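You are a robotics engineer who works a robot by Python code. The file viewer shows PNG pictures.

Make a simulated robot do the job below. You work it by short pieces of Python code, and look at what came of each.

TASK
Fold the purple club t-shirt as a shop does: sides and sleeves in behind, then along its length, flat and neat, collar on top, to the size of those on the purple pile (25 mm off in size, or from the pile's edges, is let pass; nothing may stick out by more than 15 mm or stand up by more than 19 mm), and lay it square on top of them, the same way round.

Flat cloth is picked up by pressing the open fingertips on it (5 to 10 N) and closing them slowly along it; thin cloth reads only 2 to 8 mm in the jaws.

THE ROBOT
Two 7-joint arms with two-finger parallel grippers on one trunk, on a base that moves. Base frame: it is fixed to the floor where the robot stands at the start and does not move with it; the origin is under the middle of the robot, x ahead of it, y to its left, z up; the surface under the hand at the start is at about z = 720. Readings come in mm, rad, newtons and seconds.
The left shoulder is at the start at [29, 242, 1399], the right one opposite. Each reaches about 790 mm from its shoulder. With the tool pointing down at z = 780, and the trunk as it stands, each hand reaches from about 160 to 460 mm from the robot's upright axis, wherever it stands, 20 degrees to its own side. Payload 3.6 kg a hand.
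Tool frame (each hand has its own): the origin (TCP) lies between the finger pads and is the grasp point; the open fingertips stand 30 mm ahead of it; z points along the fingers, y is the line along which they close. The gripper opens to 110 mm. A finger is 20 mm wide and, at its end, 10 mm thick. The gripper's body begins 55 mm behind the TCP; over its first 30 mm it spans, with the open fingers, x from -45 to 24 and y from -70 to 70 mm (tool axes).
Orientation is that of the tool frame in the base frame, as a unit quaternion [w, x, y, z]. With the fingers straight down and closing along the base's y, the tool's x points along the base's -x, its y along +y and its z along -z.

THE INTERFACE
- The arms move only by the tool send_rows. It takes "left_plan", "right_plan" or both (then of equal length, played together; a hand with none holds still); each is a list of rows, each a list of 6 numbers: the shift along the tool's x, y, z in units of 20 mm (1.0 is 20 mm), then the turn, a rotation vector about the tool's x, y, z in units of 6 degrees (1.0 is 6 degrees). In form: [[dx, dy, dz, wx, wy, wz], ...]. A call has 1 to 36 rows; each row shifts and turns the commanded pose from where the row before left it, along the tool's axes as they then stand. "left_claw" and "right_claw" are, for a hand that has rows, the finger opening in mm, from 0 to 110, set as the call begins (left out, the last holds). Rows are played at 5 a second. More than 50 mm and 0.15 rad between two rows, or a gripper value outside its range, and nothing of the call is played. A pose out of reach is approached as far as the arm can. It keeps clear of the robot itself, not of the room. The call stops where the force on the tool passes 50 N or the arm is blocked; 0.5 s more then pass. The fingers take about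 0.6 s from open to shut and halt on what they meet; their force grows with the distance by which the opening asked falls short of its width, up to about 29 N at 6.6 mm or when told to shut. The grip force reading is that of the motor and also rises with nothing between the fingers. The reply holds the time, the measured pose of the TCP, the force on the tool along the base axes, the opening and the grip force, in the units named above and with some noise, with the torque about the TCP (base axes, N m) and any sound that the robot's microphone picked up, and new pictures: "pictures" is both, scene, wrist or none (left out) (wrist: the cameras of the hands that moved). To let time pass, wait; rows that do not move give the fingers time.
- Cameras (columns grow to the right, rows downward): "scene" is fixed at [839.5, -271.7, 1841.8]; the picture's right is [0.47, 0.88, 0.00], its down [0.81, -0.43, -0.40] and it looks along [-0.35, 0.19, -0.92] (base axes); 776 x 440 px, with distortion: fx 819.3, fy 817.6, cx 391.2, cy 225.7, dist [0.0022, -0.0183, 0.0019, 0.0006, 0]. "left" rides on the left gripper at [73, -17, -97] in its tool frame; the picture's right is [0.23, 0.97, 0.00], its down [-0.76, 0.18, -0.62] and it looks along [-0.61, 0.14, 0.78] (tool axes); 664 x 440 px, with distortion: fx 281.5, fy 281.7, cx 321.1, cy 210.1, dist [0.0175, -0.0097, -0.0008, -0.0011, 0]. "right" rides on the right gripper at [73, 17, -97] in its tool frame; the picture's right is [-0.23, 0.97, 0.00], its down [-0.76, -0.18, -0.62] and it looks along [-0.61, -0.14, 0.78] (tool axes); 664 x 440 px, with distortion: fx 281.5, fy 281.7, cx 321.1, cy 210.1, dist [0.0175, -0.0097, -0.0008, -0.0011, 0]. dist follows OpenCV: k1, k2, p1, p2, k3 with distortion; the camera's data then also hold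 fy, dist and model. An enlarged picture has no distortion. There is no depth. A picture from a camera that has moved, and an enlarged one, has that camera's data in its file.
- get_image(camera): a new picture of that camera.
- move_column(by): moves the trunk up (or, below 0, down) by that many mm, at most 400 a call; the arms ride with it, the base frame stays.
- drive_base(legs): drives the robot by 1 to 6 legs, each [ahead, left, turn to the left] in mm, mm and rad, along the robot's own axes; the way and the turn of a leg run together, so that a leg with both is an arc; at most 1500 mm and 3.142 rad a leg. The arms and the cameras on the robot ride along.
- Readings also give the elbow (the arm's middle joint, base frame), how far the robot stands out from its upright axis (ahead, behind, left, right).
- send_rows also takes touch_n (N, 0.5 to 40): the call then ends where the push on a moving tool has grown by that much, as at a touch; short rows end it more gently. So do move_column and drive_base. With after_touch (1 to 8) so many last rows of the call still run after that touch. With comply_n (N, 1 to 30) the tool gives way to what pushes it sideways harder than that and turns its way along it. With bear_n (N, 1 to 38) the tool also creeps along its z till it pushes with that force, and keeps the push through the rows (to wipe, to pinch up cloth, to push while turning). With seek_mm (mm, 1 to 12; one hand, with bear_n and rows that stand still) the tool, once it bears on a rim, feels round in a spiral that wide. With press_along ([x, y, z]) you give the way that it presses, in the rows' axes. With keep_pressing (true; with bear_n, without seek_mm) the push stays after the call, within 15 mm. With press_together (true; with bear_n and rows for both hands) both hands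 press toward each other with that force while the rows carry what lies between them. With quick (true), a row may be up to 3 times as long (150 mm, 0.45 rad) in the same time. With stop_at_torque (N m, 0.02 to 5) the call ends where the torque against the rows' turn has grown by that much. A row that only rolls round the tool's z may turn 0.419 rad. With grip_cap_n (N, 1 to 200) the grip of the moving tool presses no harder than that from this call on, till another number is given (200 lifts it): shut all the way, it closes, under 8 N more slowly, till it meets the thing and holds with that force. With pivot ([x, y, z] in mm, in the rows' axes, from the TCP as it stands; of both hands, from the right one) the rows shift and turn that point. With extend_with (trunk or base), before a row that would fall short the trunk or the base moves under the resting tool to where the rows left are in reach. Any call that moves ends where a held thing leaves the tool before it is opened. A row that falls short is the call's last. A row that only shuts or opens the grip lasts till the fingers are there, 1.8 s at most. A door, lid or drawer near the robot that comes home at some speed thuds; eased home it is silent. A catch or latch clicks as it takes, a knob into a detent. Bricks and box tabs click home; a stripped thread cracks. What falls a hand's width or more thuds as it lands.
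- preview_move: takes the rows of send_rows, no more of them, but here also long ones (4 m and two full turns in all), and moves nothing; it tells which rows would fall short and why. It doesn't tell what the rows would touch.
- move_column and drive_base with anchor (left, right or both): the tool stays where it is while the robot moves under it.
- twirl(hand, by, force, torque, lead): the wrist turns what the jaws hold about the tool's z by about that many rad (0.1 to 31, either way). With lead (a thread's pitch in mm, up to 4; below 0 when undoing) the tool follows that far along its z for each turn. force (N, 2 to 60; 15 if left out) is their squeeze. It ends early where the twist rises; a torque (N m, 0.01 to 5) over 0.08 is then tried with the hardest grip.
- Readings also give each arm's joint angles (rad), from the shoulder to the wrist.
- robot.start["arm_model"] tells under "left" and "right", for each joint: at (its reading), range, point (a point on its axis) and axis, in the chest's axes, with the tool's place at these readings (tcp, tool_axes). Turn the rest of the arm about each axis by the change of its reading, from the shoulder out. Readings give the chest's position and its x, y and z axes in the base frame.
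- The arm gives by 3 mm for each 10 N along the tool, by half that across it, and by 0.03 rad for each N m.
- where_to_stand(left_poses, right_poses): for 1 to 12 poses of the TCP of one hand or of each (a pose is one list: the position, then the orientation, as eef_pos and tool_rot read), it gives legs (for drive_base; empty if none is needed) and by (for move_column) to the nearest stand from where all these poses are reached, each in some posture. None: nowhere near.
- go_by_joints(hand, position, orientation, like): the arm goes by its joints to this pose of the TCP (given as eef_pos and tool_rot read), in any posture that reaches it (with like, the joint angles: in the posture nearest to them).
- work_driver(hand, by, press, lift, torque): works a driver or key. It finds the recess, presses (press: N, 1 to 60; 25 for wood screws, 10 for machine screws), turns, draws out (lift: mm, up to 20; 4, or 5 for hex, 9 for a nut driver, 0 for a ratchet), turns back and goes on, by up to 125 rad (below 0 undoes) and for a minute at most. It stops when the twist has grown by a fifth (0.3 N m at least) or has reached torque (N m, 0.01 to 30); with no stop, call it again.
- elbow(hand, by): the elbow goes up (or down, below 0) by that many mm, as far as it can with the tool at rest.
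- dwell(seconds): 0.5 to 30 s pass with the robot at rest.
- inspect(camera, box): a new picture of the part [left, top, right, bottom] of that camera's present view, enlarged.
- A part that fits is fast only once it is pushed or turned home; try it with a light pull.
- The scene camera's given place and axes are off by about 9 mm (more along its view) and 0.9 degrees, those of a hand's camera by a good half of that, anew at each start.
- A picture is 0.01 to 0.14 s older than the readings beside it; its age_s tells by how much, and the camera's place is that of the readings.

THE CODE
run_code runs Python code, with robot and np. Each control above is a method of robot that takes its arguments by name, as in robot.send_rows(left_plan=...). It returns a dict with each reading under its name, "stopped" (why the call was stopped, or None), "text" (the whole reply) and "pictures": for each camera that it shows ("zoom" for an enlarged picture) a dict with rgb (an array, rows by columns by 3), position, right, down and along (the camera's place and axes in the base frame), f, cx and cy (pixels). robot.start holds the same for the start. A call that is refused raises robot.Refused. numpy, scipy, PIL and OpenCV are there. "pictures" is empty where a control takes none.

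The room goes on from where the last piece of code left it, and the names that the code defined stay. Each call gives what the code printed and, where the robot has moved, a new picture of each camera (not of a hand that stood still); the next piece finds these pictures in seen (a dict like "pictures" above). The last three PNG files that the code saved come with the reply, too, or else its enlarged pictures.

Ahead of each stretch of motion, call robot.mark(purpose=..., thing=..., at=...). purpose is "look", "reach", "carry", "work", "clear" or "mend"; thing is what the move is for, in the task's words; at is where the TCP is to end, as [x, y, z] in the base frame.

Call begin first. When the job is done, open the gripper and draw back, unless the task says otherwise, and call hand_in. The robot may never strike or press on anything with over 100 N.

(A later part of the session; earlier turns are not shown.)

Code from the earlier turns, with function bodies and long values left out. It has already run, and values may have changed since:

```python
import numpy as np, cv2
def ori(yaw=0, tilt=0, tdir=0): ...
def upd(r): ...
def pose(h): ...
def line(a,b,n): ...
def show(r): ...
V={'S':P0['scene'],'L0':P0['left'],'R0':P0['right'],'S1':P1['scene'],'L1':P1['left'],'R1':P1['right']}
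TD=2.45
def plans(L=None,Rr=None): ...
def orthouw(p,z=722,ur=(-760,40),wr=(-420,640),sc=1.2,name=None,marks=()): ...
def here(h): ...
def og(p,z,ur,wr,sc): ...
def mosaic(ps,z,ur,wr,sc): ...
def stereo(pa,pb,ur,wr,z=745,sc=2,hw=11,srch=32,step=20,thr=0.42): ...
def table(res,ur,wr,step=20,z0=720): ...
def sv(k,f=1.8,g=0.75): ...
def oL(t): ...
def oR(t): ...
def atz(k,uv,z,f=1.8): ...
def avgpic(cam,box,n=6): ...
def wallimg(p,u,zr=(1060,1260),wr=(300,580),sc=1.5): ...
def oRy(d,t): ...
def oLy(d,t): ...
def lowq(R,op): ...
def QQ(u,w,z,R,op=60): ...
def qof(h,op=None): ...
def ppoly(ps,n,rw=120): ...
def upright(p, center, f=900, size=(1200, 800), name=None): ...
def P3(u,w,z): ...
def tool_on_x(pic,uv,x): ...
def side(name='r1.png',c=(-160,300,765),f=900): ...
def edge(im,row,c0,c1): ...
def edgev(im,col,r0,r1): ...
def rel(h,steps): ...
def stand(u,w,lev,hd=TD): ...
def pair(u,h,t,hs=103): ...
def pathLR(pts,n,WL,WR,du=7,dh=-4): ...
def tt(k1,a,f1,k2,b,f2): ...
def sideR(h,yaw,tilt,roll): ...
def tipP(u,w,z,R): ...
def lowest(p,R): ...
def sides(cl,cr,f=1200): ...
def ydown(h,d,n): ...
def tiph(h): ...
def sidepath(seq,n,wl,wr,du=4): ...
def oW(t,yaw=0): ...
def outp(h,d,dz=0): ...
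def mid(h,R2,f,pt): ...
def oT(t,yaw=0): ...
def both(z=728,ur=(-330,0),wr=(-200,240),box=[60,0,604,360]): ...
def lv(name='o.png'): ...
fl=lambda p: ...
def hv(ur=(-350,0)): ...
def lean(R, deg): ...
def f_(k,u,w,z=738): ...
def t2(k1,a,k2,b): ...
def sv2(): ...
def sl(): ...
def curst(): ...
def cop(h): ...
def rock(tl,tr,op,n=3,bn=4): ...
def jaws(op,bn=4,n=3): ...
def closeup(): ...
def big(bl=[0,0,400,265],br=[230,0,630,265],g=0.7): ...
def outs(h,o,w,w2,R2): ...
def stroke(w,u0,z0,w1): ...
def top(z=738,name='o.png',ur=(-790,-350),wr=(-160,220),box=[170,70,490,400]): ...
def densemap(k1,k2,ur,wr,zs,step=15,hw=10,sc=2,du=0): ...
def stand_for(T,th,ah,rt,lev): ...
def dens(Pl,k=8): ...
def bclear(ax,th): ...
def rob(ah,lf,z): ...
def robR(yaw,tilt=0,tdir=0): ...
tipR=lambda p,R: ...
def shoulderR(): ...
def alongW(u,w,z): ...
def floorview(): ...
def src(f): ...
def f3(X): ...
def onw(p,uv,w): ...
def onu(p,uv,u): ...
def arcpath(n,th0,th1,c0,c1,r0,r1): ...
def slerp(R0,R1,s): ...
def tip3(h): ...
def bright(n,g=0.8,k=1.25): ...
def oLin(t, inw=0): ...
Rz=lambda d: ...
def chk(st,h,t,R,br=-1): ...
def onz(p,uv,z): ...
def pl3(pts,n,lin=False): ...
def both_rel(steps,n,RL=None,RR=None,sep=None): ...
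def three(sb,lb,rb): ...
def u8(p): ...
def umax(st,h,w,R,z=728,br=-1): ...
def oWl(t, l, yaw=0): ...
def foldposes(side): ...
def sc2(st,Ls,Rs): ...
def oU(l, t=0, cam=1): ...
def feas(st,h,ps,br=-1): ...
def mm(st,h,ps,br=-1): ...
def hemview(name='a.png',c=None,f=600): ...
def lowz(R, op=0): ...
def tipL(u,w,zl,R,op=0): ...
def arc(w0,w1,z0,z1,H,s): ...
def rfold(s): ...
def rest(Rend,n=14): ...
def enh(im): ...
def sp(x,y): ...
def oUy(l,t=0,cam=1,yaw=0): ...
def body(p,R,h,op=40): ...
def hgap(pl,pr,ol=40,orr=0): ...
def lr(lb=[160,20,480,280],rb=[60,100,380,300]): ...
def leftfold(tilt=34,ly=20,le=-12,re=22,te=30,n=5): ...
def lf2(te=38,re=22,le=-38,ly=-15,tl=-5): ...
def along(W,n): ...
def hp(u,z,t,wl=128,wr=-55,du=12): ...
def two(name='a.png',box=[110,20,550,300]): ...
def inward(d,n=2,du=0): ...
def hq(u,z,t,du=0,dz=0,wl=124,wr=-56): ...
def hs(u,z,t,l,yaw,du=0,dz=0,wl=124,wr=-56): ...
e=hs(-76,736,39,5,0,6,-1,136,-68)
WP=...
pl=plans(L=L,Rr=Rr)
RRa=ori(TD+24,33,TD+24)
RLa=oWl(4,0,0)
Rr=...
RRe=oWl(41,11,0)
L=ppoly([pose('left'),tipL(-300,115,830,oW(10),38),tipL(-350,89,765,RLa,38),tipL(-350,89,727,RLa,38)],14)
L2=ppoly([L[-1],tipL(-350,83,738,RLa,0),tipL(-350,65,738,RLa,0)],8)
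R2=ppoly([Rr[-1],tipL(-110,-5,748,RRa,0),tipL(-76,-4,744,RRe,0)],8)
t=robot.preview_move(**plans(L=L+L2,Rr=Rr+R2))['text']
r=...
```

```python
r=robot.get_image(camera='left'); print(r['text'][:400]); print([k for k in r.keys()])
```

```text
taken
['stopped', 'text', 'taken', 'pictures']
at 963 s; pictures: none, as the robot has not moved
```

```python
L2=ppoly([pose('left'),tipL(-350,90,738,RLa,38),tipL(-350,92,738,RLa,38)],4)+line(tipL(-350,92,738,RLa,38),tipL(-350,92,724,RLa,38),4)
R2=ppoly([pose('right'),tipL(-110,-5,748,RRa,0),tipL(-76,-4,744,RRe,0)],8)
r=robot.send_rows(left_claw=40,**plans(L=L2,Rr=R2)); upd(r); print(r['left_wrist_force'],r['right_opening'],r['stopped'])
r=robot.send_rows(left_plan=[[0]*6]*6,left_claw=0,grip_cap_n=25); upd(r); show(r); two(box=[0,0,664,330])
```

```text
[0.0, 0.1, 0.3] 2.1 None
t 967.3 stopped: None
left [578.2 -94.3 755.5] z [ 0.08  0.   -1.  ] y [-0.04  1.   -0.  ] F [-0.7, 0.6, 1.6] open 3.8 grip 26.8 elbow [442.2, 163.0, 996.8] q [1.829, 0.363, -1.723, 1.623, 1.916, -1.646, 1.782]
right [ 837.9 -183.9  775.2] z [ 0.65  0.17 -0.74] y [-0.05  0.98  0.18] F [-0.7, 0.0, 0.0] open 2.1 grip 24.1 elbow [463.0, -357.8, 946.8] q [1.625, -0.058, -1.244, 0.539, 1.07, -0.958, 1.023]
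base [17.6, -177.0, 0.041] chest [136.0, -174.9, 1028.6] [0.9456, 0.0384, -0.3232] travel [-142.0, 622.0] out [840.0, 310.0, 390.0, 300.0]
["left joints allow a turn about the tool's z of: [4.887, -1.745]"]
at 971 s; pictures: scene, right, left, a.png
```

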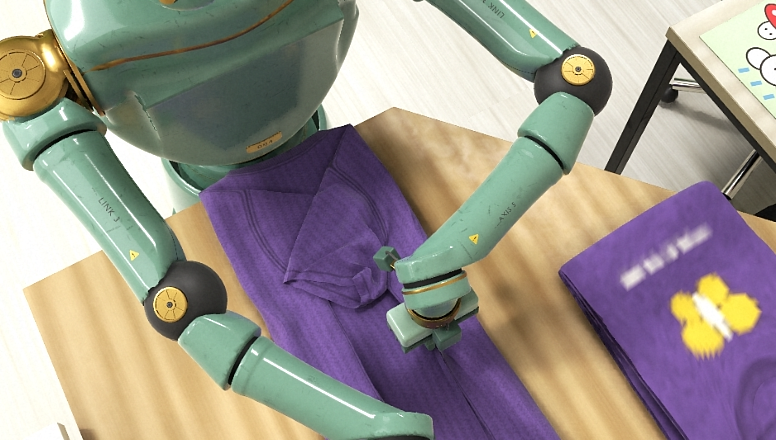

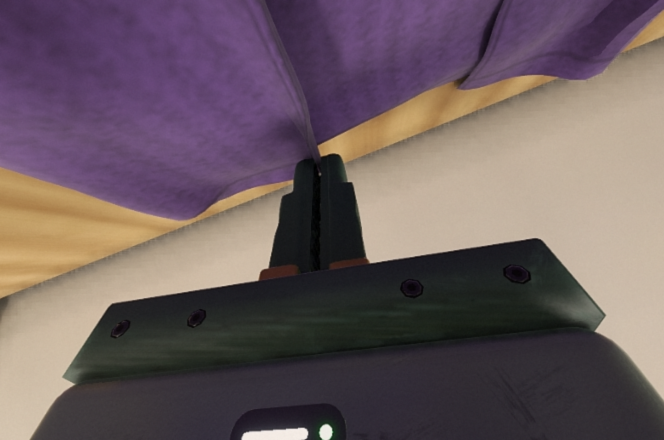

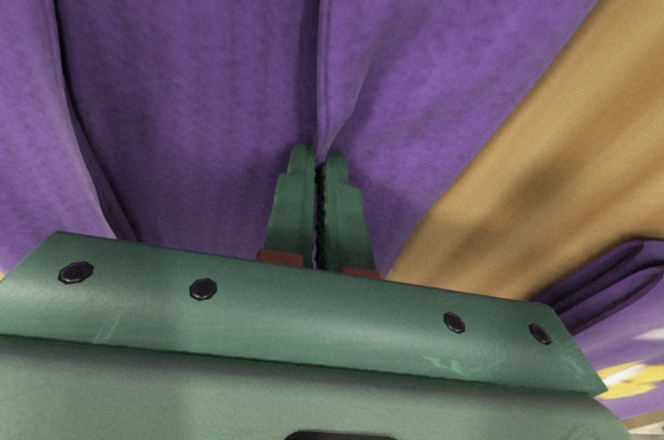

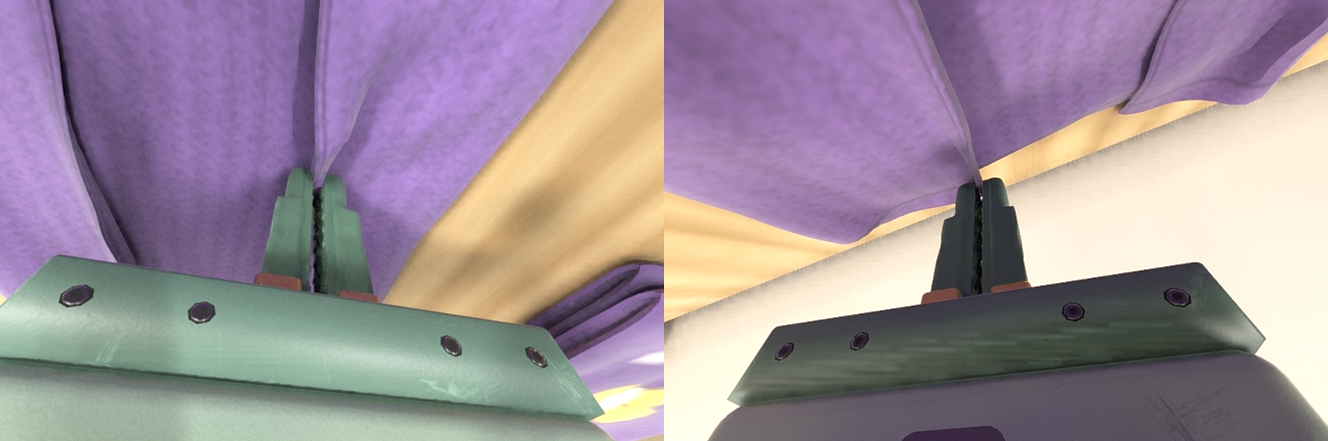

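```python
L2=ppoly([pose('left'),tipL(-350,87,736,RLa,0),tipL(-350,67,736,RLa,0)],6)
R2=line(pose('right'),tipL(-70,-3,738,oWl(42,11,0),0),6)
t=robot.preview_move(**plans(L=L2,Rr=R2))['text']; print(t[:200])
if 'every row' not in t: R2=line(pose('right'),tipL(-76,-3,738,RRe,0),6)
r=robot.send_rows(**plans(L=L2,Rr=R2)); upd(r); show(r)
p=avgpic('scene',[140,70,600,440],4)
orthouw(u8(p),732,(-600,-100),(-200,330),1.8,'c.png'); bright('c.png')
V['r']=u8(avgpic('right',[0,0,664,300],4))
orthouw(V['r'],735,(-220,20),(-160,220),2.6,'a.png'); bright('a.png',0.8,1.2)
```

```text
every row is in reach
t 976.0 stopped: None
left [ 578.9 -118.1  766.8] z [ 0.07  0.01 -1.  ] y [-0.04  1.    0.  ] F [-0.1, 0.6, -0.4] open 3.8 grip 26.7 elbow [448.0, 140.8, 1004.0] q [1.854, 0.29, -1.719, 1.573, 1.965, -1.67, 1.808]
right [ 844.4 -182.   767.8] z [ 0.66  0.17 -0.73] y [-0.04  0.98  0.2 ] F [-0.8, -0.1, -0.3] open 2.1 grip 24.6 elbow [459.0, -337.0, 950.9] q [1.632, -0.127, -1.232, 0.384, 1.077, -0.864, 0.929]
base [17.6, -177.0, 0.041] chest [136.1, -174.8, 1028.6] [0.9455, 0.0384, -0.3233] travel [-142.0, 622.0] out [850.0, 310.0, 370.0, 300.0]
["left joints allow a turn about the tool's z of: [5.236, -1.745]", "right joints allow a turn about the tool's z of: [2.269, -4.014]"]
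at 976 s; pictures: scene, right, left, c.png, a.png
```

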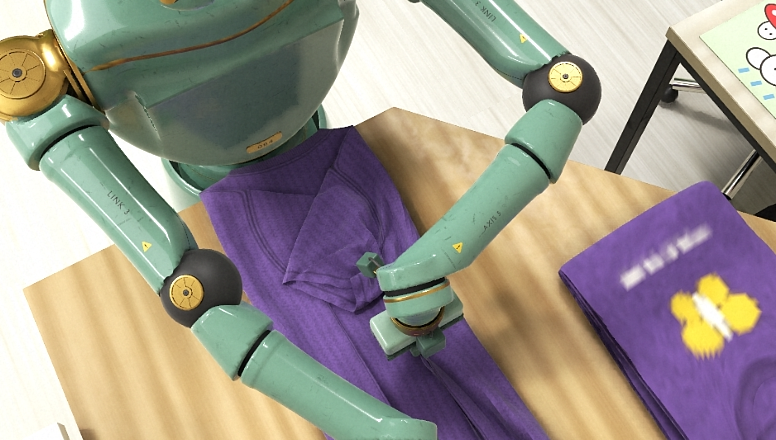

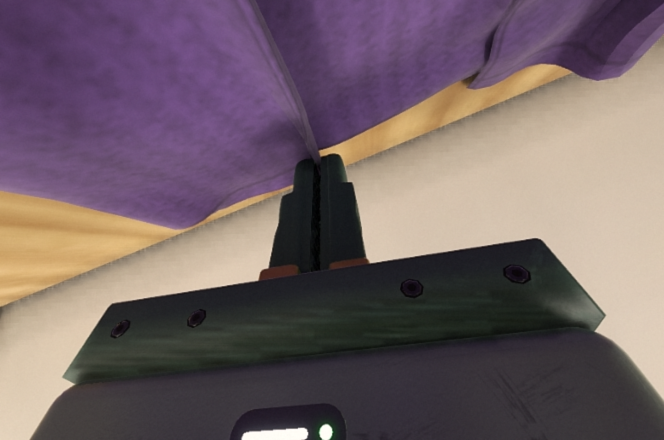

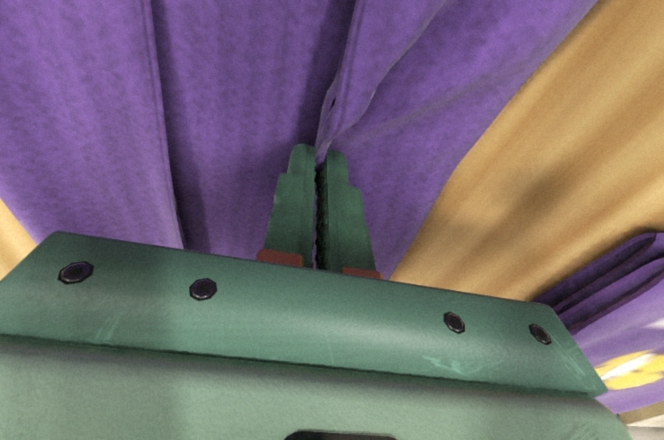

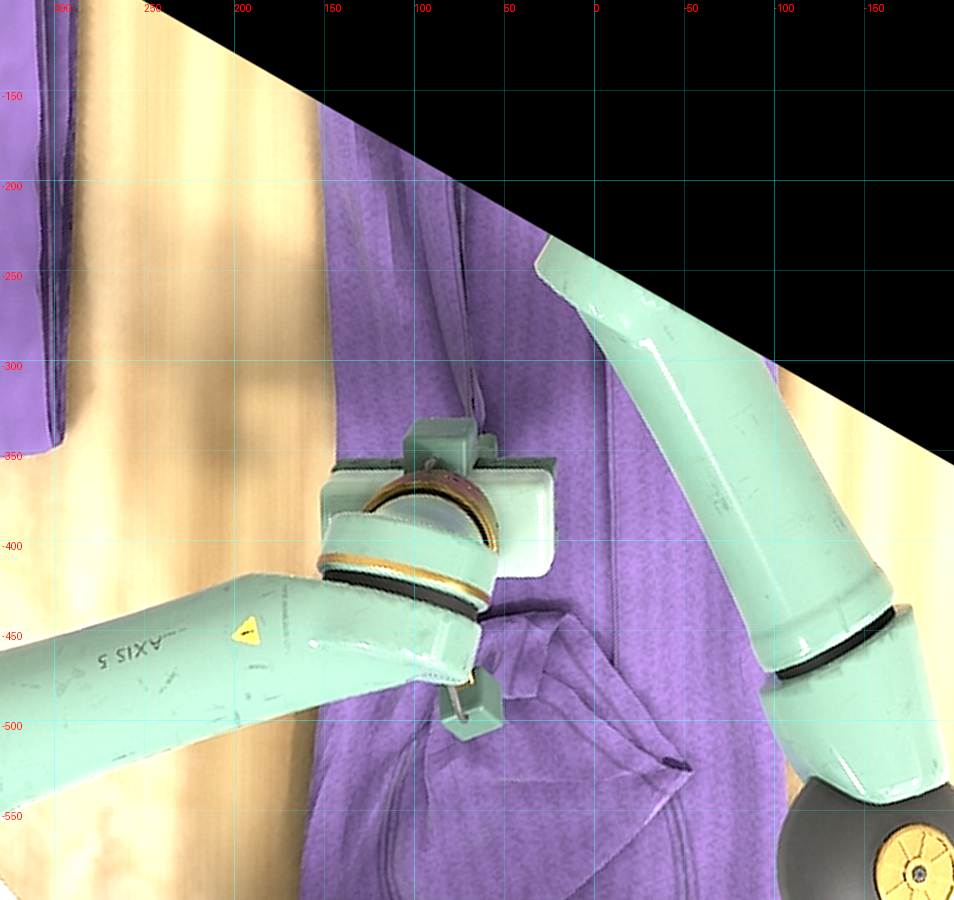

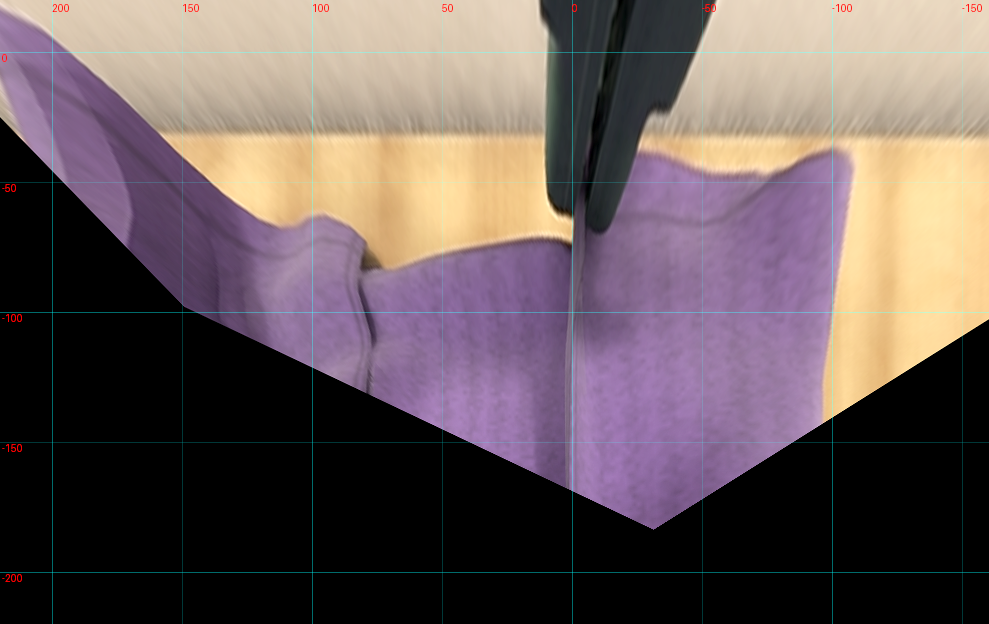

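```python
L=[pose('left'),tipL(-350,67,732,RLa,22)]+ppoly([tipL(-350,67,732,RLa,22),tipL(-350,60,734,RLa,22),tipL(-350,62,775,RLa,22),tipP(-330,170,850,oWl(10,-8,0)),tipP(-240,170,860,oWl(20,-6,0))],16)
Rr=[pose('right'),tipL(-73,-3,734,oWl(41,10,0),22)]+ppoly([tipL(-73,-3,734,oWl(41,10,0),22),tipL(-76,8,736,oWl(41,11,0),22),tipL(-90,14,770,oWl(40,10,0),22),tipP(-170,-60,850,oWl(28,6,0)),tipP(-240,-95,860,oWl(20,6,0))],16)
pl=plans(L=L,Rr=Rr); t=robot.preview_move(**pl)['text']; print(t[:300], min(hgap(x,y,22,22) for x,y in zip(L,Rr)))
if 'every row' in t:
    robot.mark(purpose='clear',thing="side flaps of the purple t-shirt",at=[float(x) for x in Rr[-1][0]])
    r=robot.send_rows(left_claw=22,right_claw=22,**pl); upd(r); show(r)
    V['r']=u8(avgpic('right',[0,0,664,300],4)); V['l']=u8(avgpic('left',[0,0,664,300],4))
    orthouw(V['r'],732,(-360,20),(-160,220),2.4,'a.png'); bright('a.png',0.8,1.2)
    orthouw(V['l'],732,(-360,20),(-160,220),2.4,'b.png'); bright('b.png',0.8,1.2)
    p=avgpic('scene',[140,70,600,440],4)
    orthouw(u8(p),732,(-790,-100),(-200,330),1.6,'c.png'); bright('c.png')
```

```text
every row is in reach 28.735129075936293
t 980.4 stopped: None
left [676.3  -8.5 887.1] z [ 0.34 -0.09 -0.94] y [-0.04  0.99 -0.11] F [-0.1, 0.3, -0.3] open 21.8 grip 0.0 elbow [417.0, 222.0, 1042.0] q [1.97, 0.569, -1.534, 1.541, 1.887, -1.635, 1.501]
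right [ 688.6 -278.6  888.8] z [ 0.33  0.11 -0.94] y [-0.04  0.99  0.1 ] F [-0.5, 0.1, -0.6] open 22.1 grip 0.0 elbow [456.7, -525.0, 995.0] q [1.773, 0.483, -1.234, 1.511, 1.819, -1.899, 1.588]
base [17.6, -177.0, 0.041] chest [136.6, -174.9, 1027.9] [0.9452, 0.0384, -0.3243] travel [-142.0, 622.0] out [690.0, 310.0, 450.0, 430.0]
["left joints allow a turn about the tool's z of: [4.538, -1.571]", "right joints allow a turn about the tool's z of: [1.396, -4.712]"]
at 980 s; pictures: scene, right, left, a.png, b.png, c.png
```

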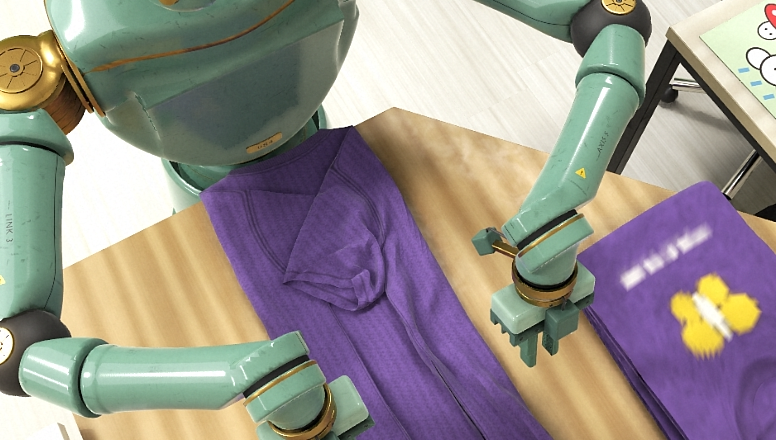

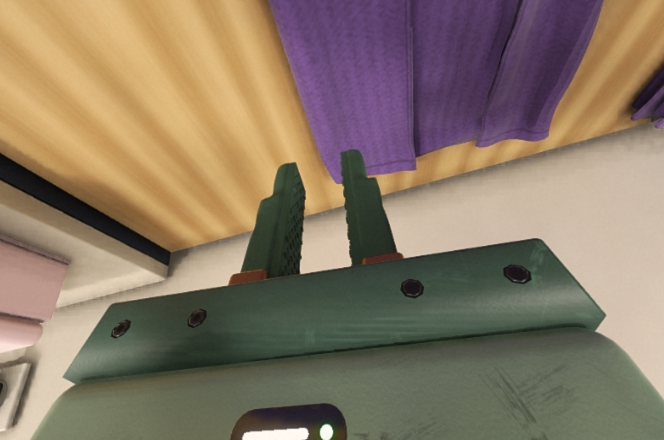

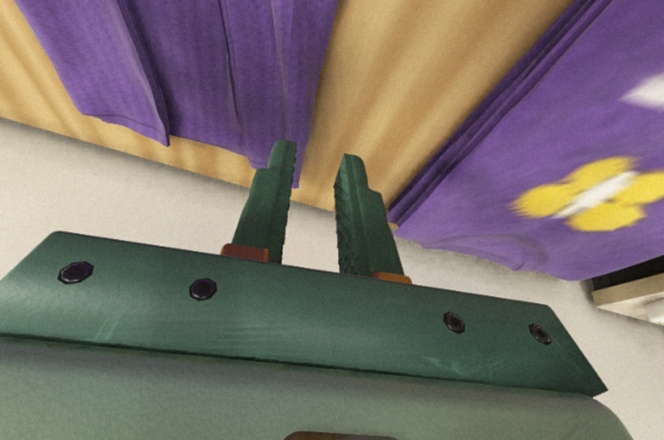

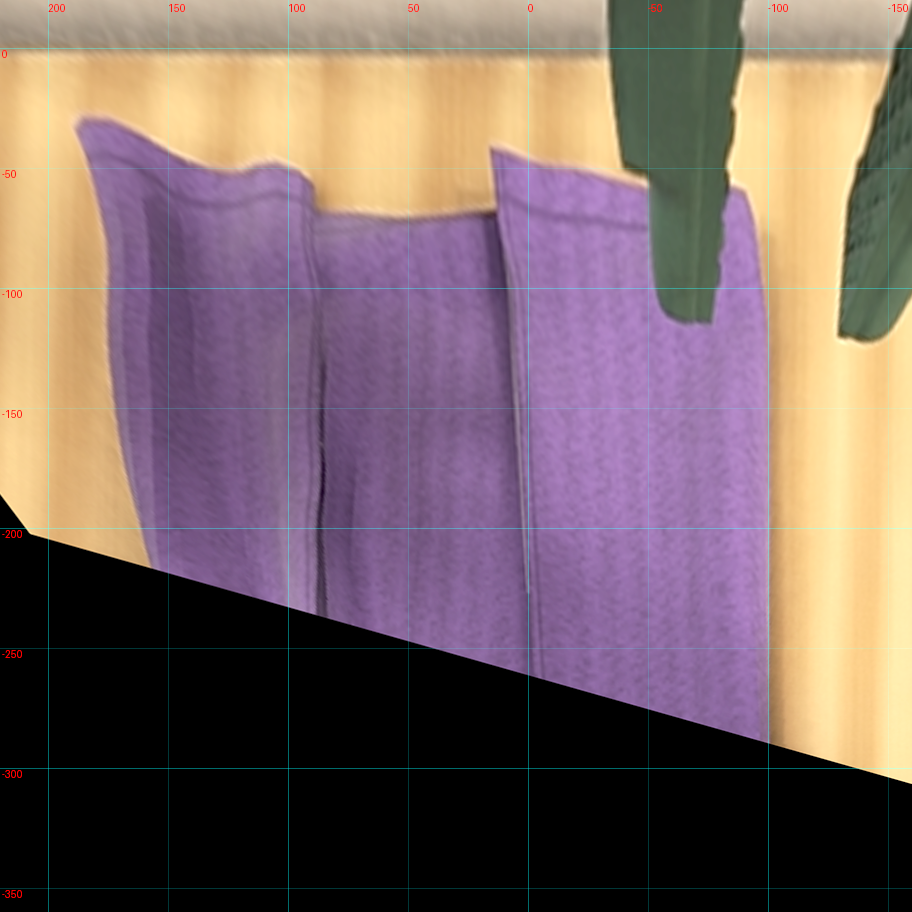

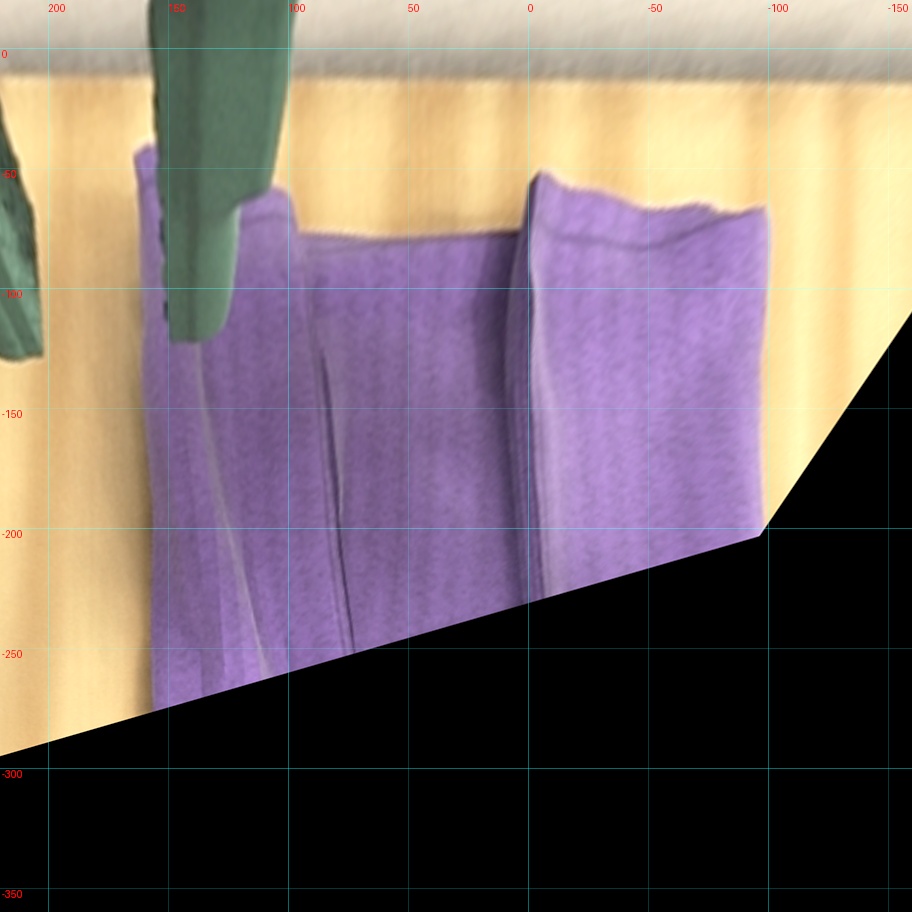

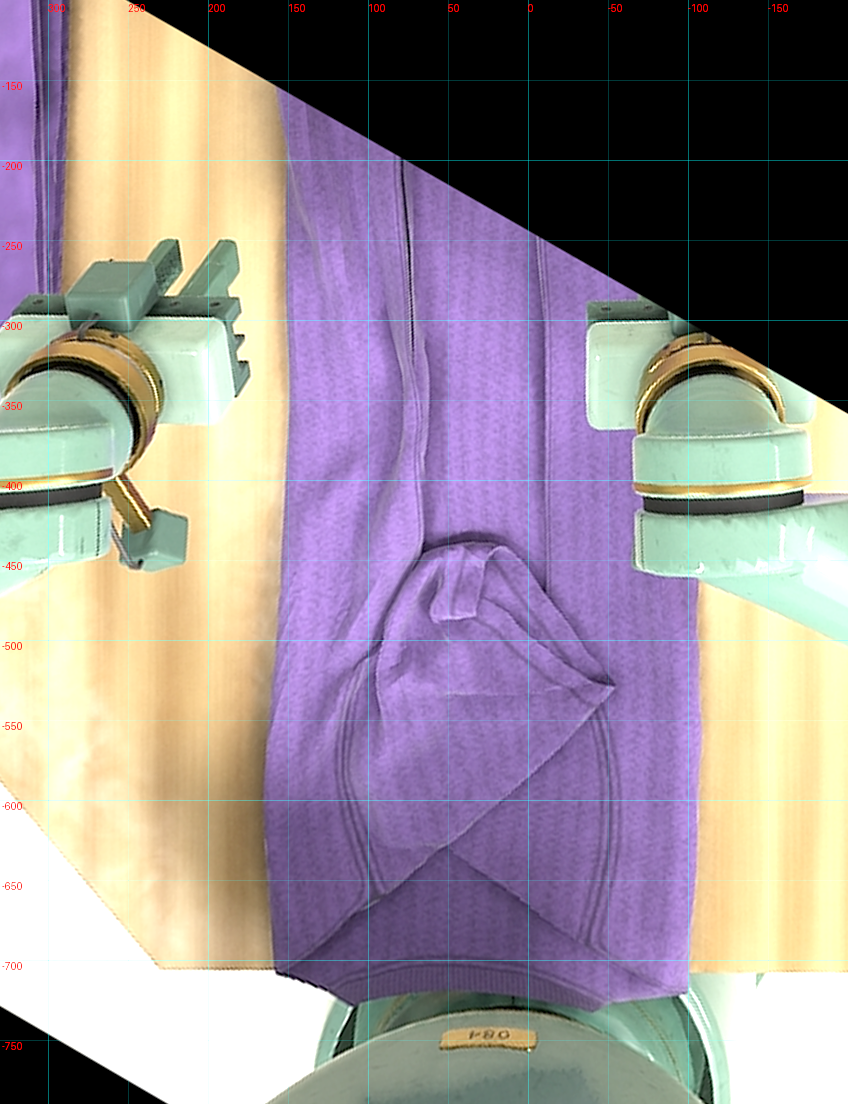

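```python
RLb=oWl(37,0,0)
L=ppoly([pose('left'),tipL(-140,105,800,oW(33),38),tipL(-112,94,755,RLb,38),tipL(-110,94,725,RLb,38)],12)
L2=ppoly([L[-1],tipL(-110,90,736,RLb,0),tipL(-108,68,737,oWl(38,-6,0),0)],6)
t=robot.preview_move(**plans(L=L+L2))['text']; print(t[:400], min(hgap(x,pose('right'),38,22) for x in L+L2))
if 'every row' in t:
    robot.mark(purpose='mend',thing="left flap of the purple t-shirt",at=[float(x) for x in L2[-1][0]])
    r=robot.send_rows(left_claw=38,**plans(L=L)); upd(r); print(r['left_wrist_force'],r['stopped'])
    r=robot.send_rows(left_plan=[[0]*6]*6,left_claw=0,grip_cap_n=25); upd(r); print(r['left_opening'],r['left_wrist_force'])
    if r['left_opening']>1.2:
        r=robot.send_rows(**plans(L=L2)); upd(r); show(r)
    V['r']=u8(avgpic('right',[0,0,664,300],4))
    orthouw(V['r'],732,(-360,20),(-160,220),2.4,'a.png'); bright('a.png',0.8,1.2)
```

```text
every row is in reach 79.54043907261936
[0.2, 0.2, -0.3] None
2.4 [0.3, 0.3, 0.2]
t 987.2 stopped: None
left [ 805.1 -106.2  767.5] z [ 0.62 -0.06 -0.78] y [-0.04  0.99 -0.1 ] F [0.1, 0.2, -0.5] open 2.4 grip 28.6 elbow [452.1, 67.0, 964.0] q [1.714, 0.054, -1.592, 0.792, 1.265, -1.059, 1.272]
right [ 688.1 -279.2  889. ] z [ 0.33  0.11 -0.94] y [-0.04  0.99  0.1 ] F [0.1, 0.0, -0.4] open 22.1 grip 0.0 elbow [456.7, -525.0, 995.0] q [1.772, 0.485, -1.234, 1.513, 1.819, -1.899, 1.588]
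base [17.6, -177.0, 0.041] chest [136.4, -175.0, 1028.8] [0.9455, 0.0384, -0.3235] travel [-142.0, 622.0] out [820.0, 310.0, 300.0, 440.0]
["left joints allow a turn about the tool's z of: [4.189, -1.745]"]
at 987 s; pictures: scene, left, a.png
```

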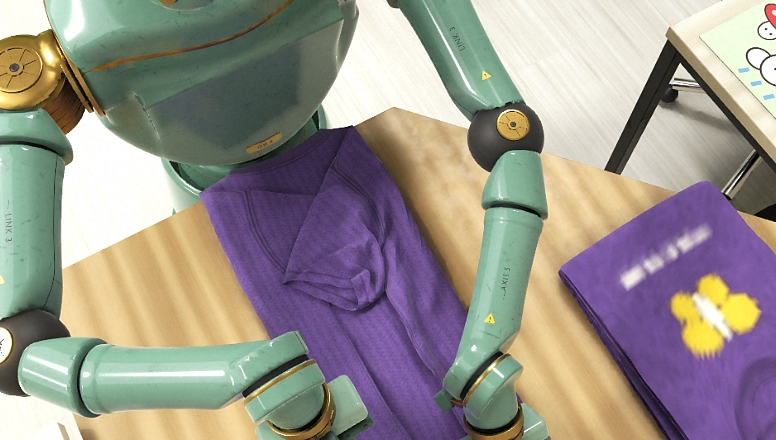

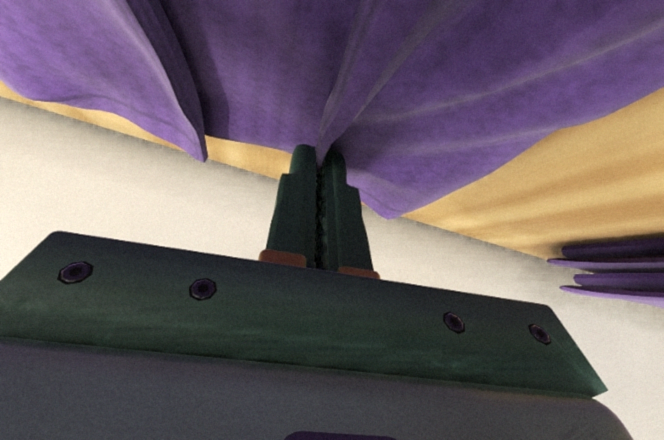

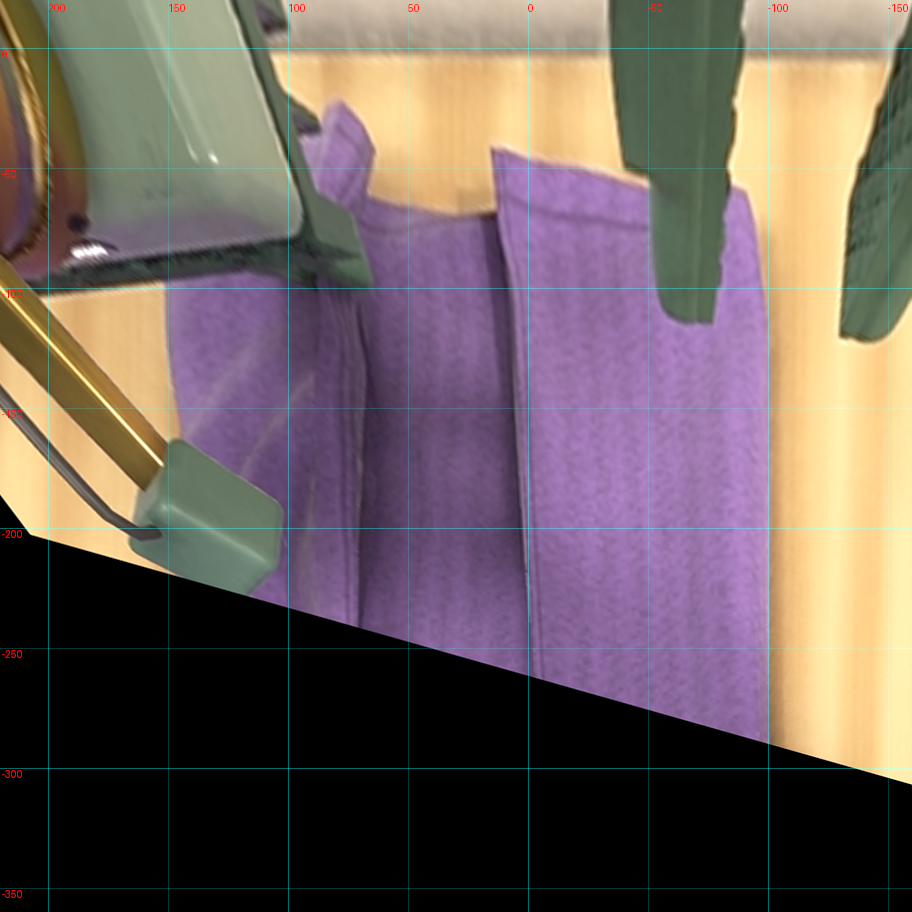

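```python
Rx=oWl(38,-6,0)
L=[pose('left'),tipL(-108,68,732,Rx,22)]+ppoly([tipL(-108,68,732,Rx,22),tipL(-108,54,734,Rx,22),tipL(-110,54,765,Rx,22),tipL(-120,125,800,oWl(38,-3,0),22)],12)
Rr=[pose('right')]*6+line(pose('right'),tipL(-125,-80,800,oWl(38,3,0),22),8)
pl=plans(L=L,Rr=Rr); t=robot.preview_move(**pl)['text']; print(t[:300], min(hgap(x,y,22,68) for x,y in zip(L,Rr)))
if 'every row' in t:
    robot.mark(purpose='reach',thing="hem corners of the purple t-shirt",at=[float(x) for x in tipL(-78,-74,724,oW(39),68)[0]])
    r=robot.send_rows(left_claw=22,right_claw=68,**pl); upd(r); show(r)
    V['r']=u8(avgpic('right',[0,0,664,300],4)); V['l']=u8(avgpic('left',[0,0,664,300],4))
    orthouw(V['r'],730,(-220,20),(-160,220),3,'a.png'); bright('a.png',0.8,1.2)
    orthouw(V['l'],730,(-220,20),(-160,220),3,'b.png'); bright('b.png',0.8,1.2)
    p=avgpic('scene',[140,70,600,440],4)
    orthouw(u8(p),732,(-790,-100),(-200,330),1.6,'c.png'); bright('c.png')
```

```text
every row is in reach 44.5890887763462
t 991.2 stopped: None
left [790.1 -50.8 830.8] z [ 0.62 -0.02 -0.79] y [-0.04  1.   -0.06] F [0.1, 0.1, -0.5] open 22.4 grip 0.1 elbow [448.9, 137.1, 997.9] q [1.82, 0.276, -1.571, 1.105, 1.351, -1.248, 1.346]
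right [ 794.  -258.1  830.7] z [ 0.61  0.07 -0.79] y [-0.05  1.    0.05] F [-0.3, -0.3, -0.3] open 67.5 grip 0.1 elbow [466.0, -468.0, 957.0] q [1.656, 0.297, -1.262, 1.159, 1.208, -1.421, 1.288]
base [17.6, -177.0, 0.041] chest [136.5, -175.0, 1028.5] [0.9453, 0.0384, -0.3239] travel [-142.0, 622.0] out [800.0, 310.0, 370.0, 380.0]
["left joints allow a turn about the tool's z of: [4.363, -1.745]", "right joints allow a turn about the tool's z of: [2.443, -4.363]"]
at 991 s; pictures: scene, right, left, a.png, b.png, c.png
```

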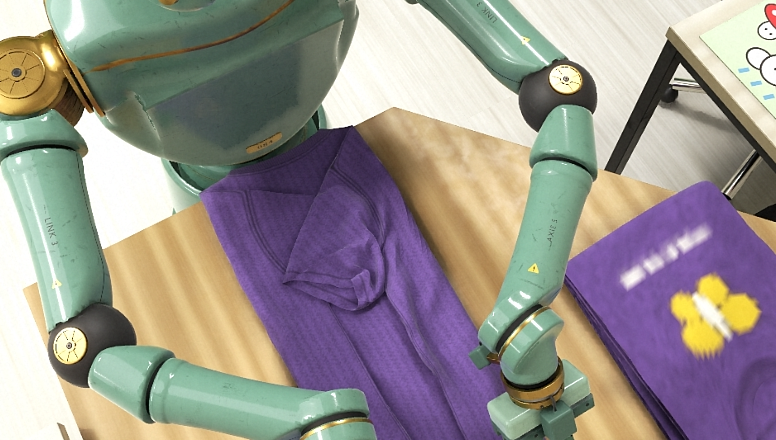

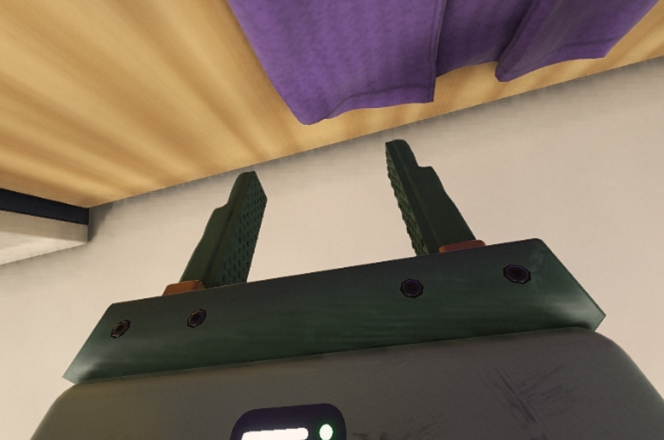

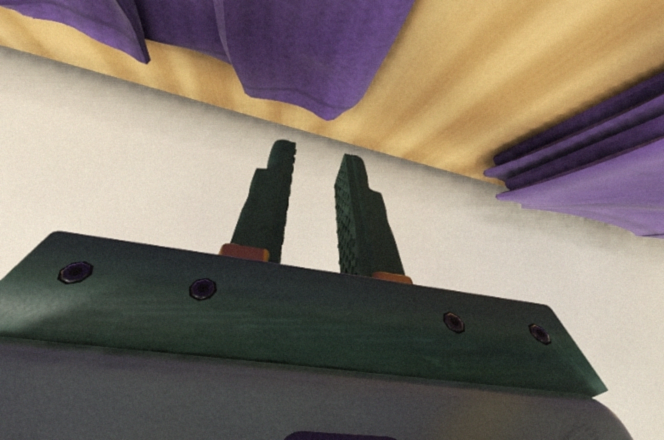

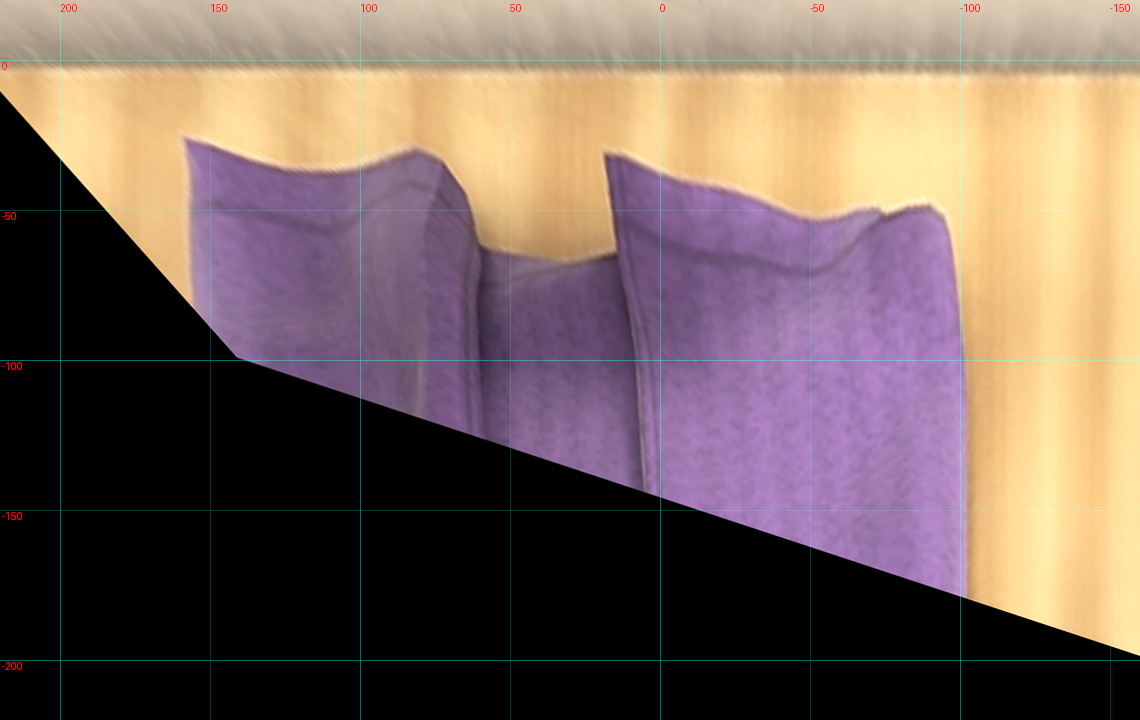

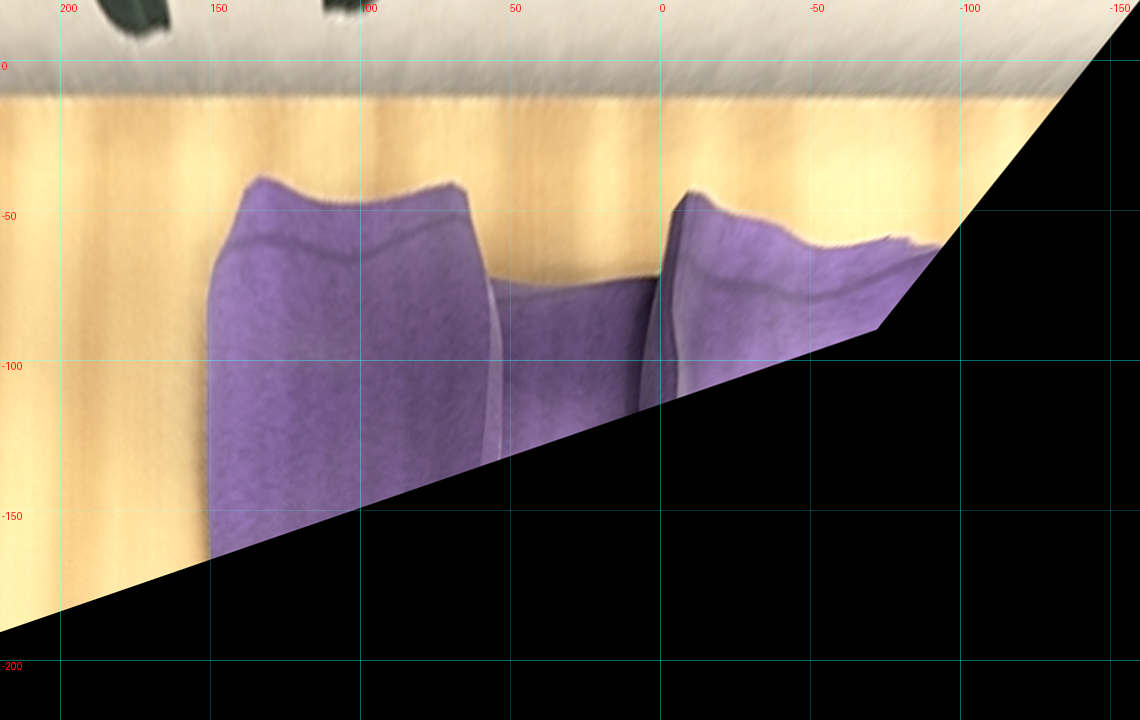

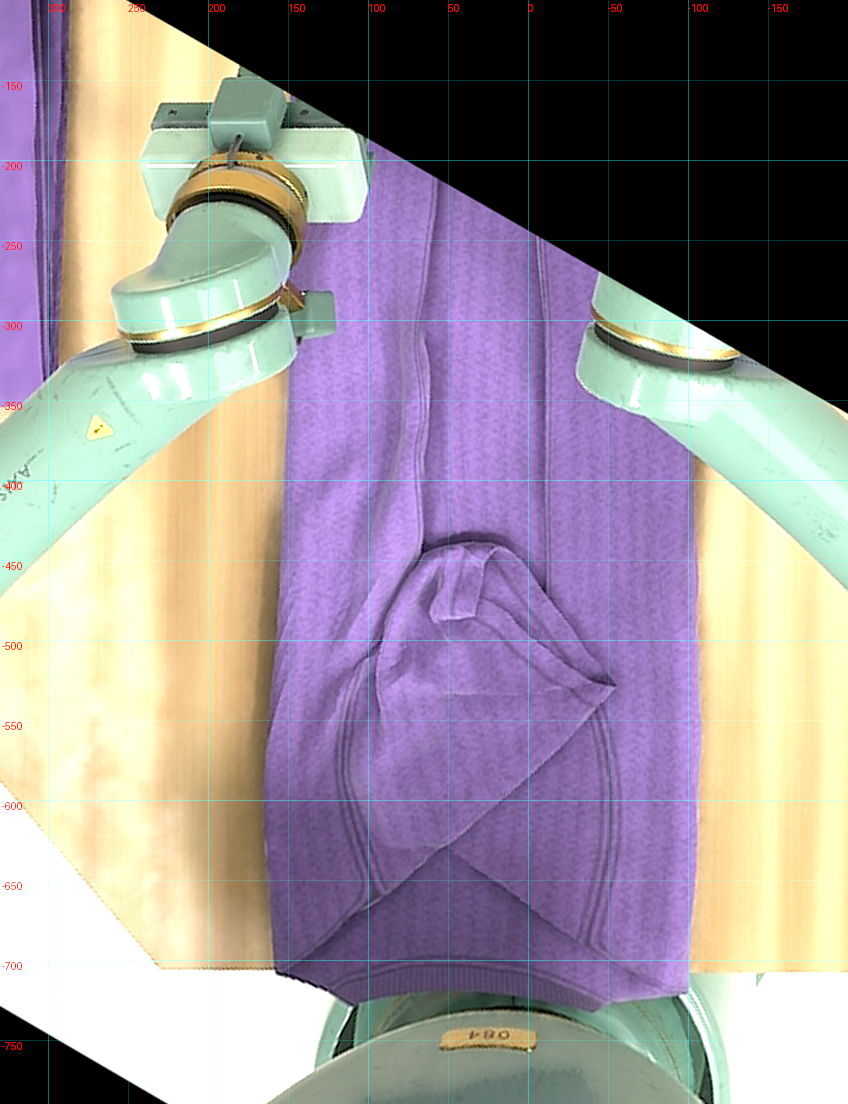

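```python
T=41
def stage(fr,lean):
    ol=65*(1-fr)+5*fr; orr=75*(1-fr)+5*fr
    return tipL(-75,95+ol/2,720.5,oWl(T,-lean,0),ol),tipL(-76,-35-orr/2,722.5,oWl(T,lean,0),orr),ol,orr
SS=[stage(0,3),stage(.27,3),stage(.53,4),stage(.8,6),stage(1,11)]
L=line(pose('left'),SS[0][0],6)+[s[0] for s in SS]; Rr=line(pose('right'),SS[0][1],6)+[s[1] for s in SS]
print(robot.preview_move(**plans(L=L,Rr=Rr))['text'][:500]); print([round(hgap(s[0],s[1],s[2],s[3])) for s in SS])
```

```text
every row is in reach
[65, 48, 33, 19, 16]
at 991 s; pictures: scene
```

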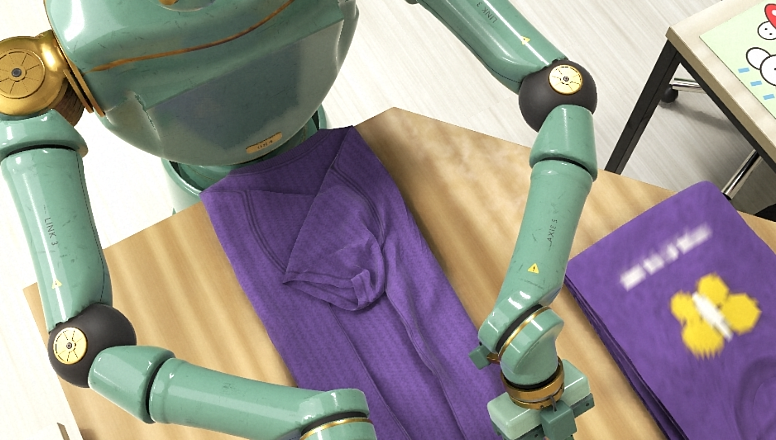

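```python
a=(tipL(-77,127.5,752,oWl(T,-3,0),65),tipL(-78,-72.5,752,oWl(T,3,0),75)); b=(tipL(-76,127.5,722.5,oWl(T,-3,0),65),tipL(-77,-72.5,724.5,oWl(T,3,0),75))
L=ppoly([pose('left'),a[0],b[0]],9); Rr=ppoly([pose('right'),a[1],b[1]],9)
r=robot.send_rows(left_claw=65,right_claw=75,grip_cap_n=200,**plans(L=L,Rr=Rr)); upd(r); print(r['left_wrist_force'],r['right_wrist_force'])
pa=(pose('left')[1].T@np.array([0,0,-1.])); pa=[float(pa[0]),0.0,float(pa[2])]
r=robot.send_rows(left_plan=[[0]*6]*4,right_plan=[[0]*6]*4,bear_n=6,press_along=pa); upd(r); show(r); print(tip3('left'),tip3('right'))
two()
```

```text
[0.0, 0.1, -0.1] [-0.5, -0.1, 0.0]
t 994.4 stopped: None
left [832.6 -46.6 750.7] z [ 0.66 -0.01 -0.75] y [-0.04  1.   -0.05] F [-0.8, 1.3, 4.9] open 64.6 grip 0.2 elbow [450.0, 75.0, 951.0] q [1.67, 0.079, -1.564, 0.644, 1.199, -0.916, 1.077]
right [ 840.7 -248.9  753. ] z [ 0.66  0.07 -0.75] y [-0.04  1.    0.05] F [-0.4, -0.5, 4.3] open 74.6 grip 0.1 elbow [464.0, -399.1, 934.0] q [1.587, 0.075, -1.285, 0.656, 1.021, -1.012, 1.025]
base [17.6, -177.0, 0.041] chest [135.1, -174.9, 1028.6] [0.9458, 0.0385, -0.3225] travel [-142.0, 622.0] out [850.0, 310.0, 300.0, 310.0]
["left joints allow a turn about the tool's z of: [4.014, -1.92]", "right joints allow a turn about the tool's z of: [2.094, -4.014]"]
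[-75.85121601 127.33489908 728.23035903] [-76.49408308 -72.83179792 730.45063151]
at 994 s; pictures: scene, right, left, a.png
```

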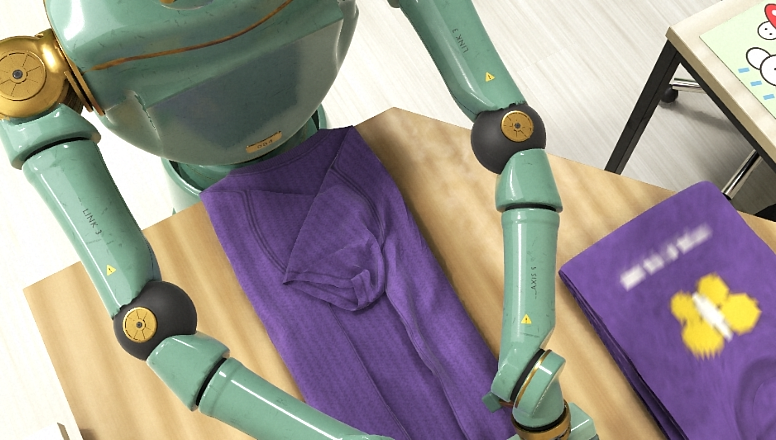

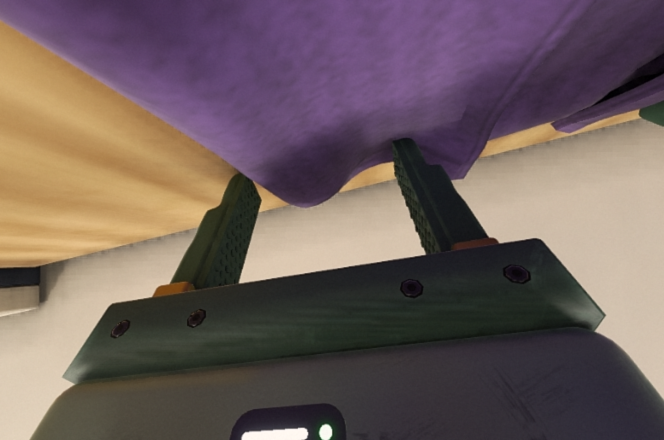

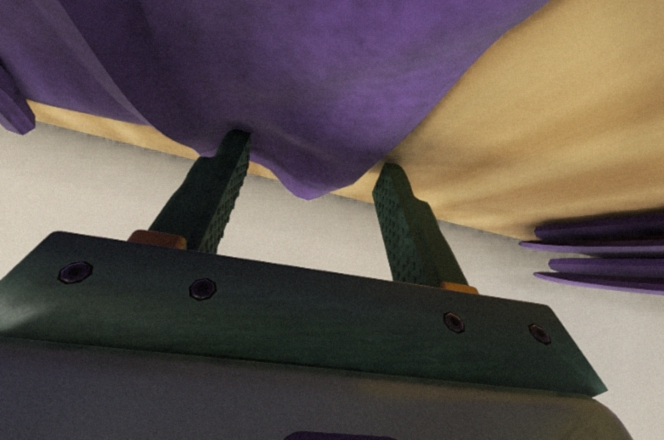

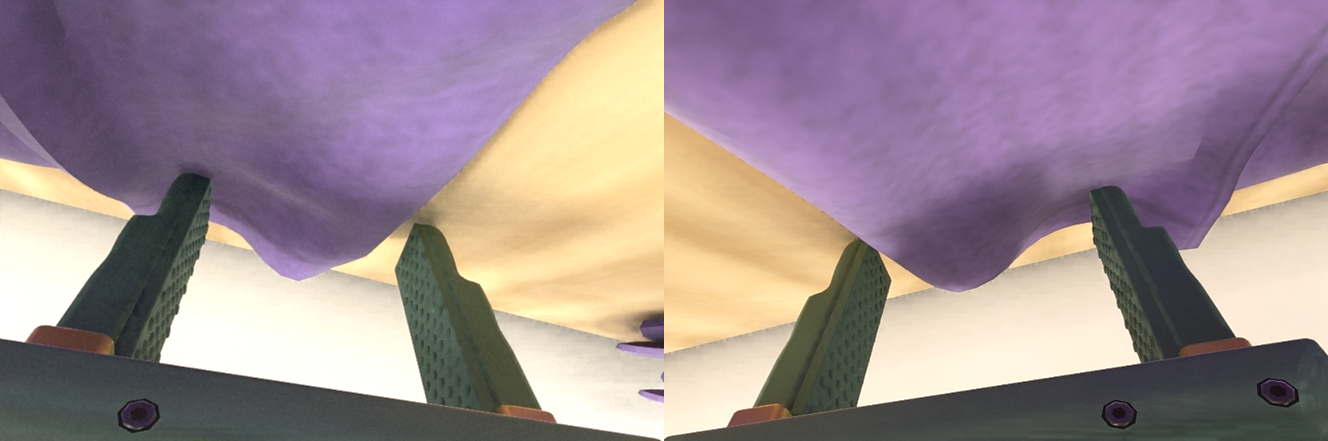

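```python
import inspect as _ins
two('a.png',[0,0,664,440])
```

```text
at 994 s; pictures: a.png
```

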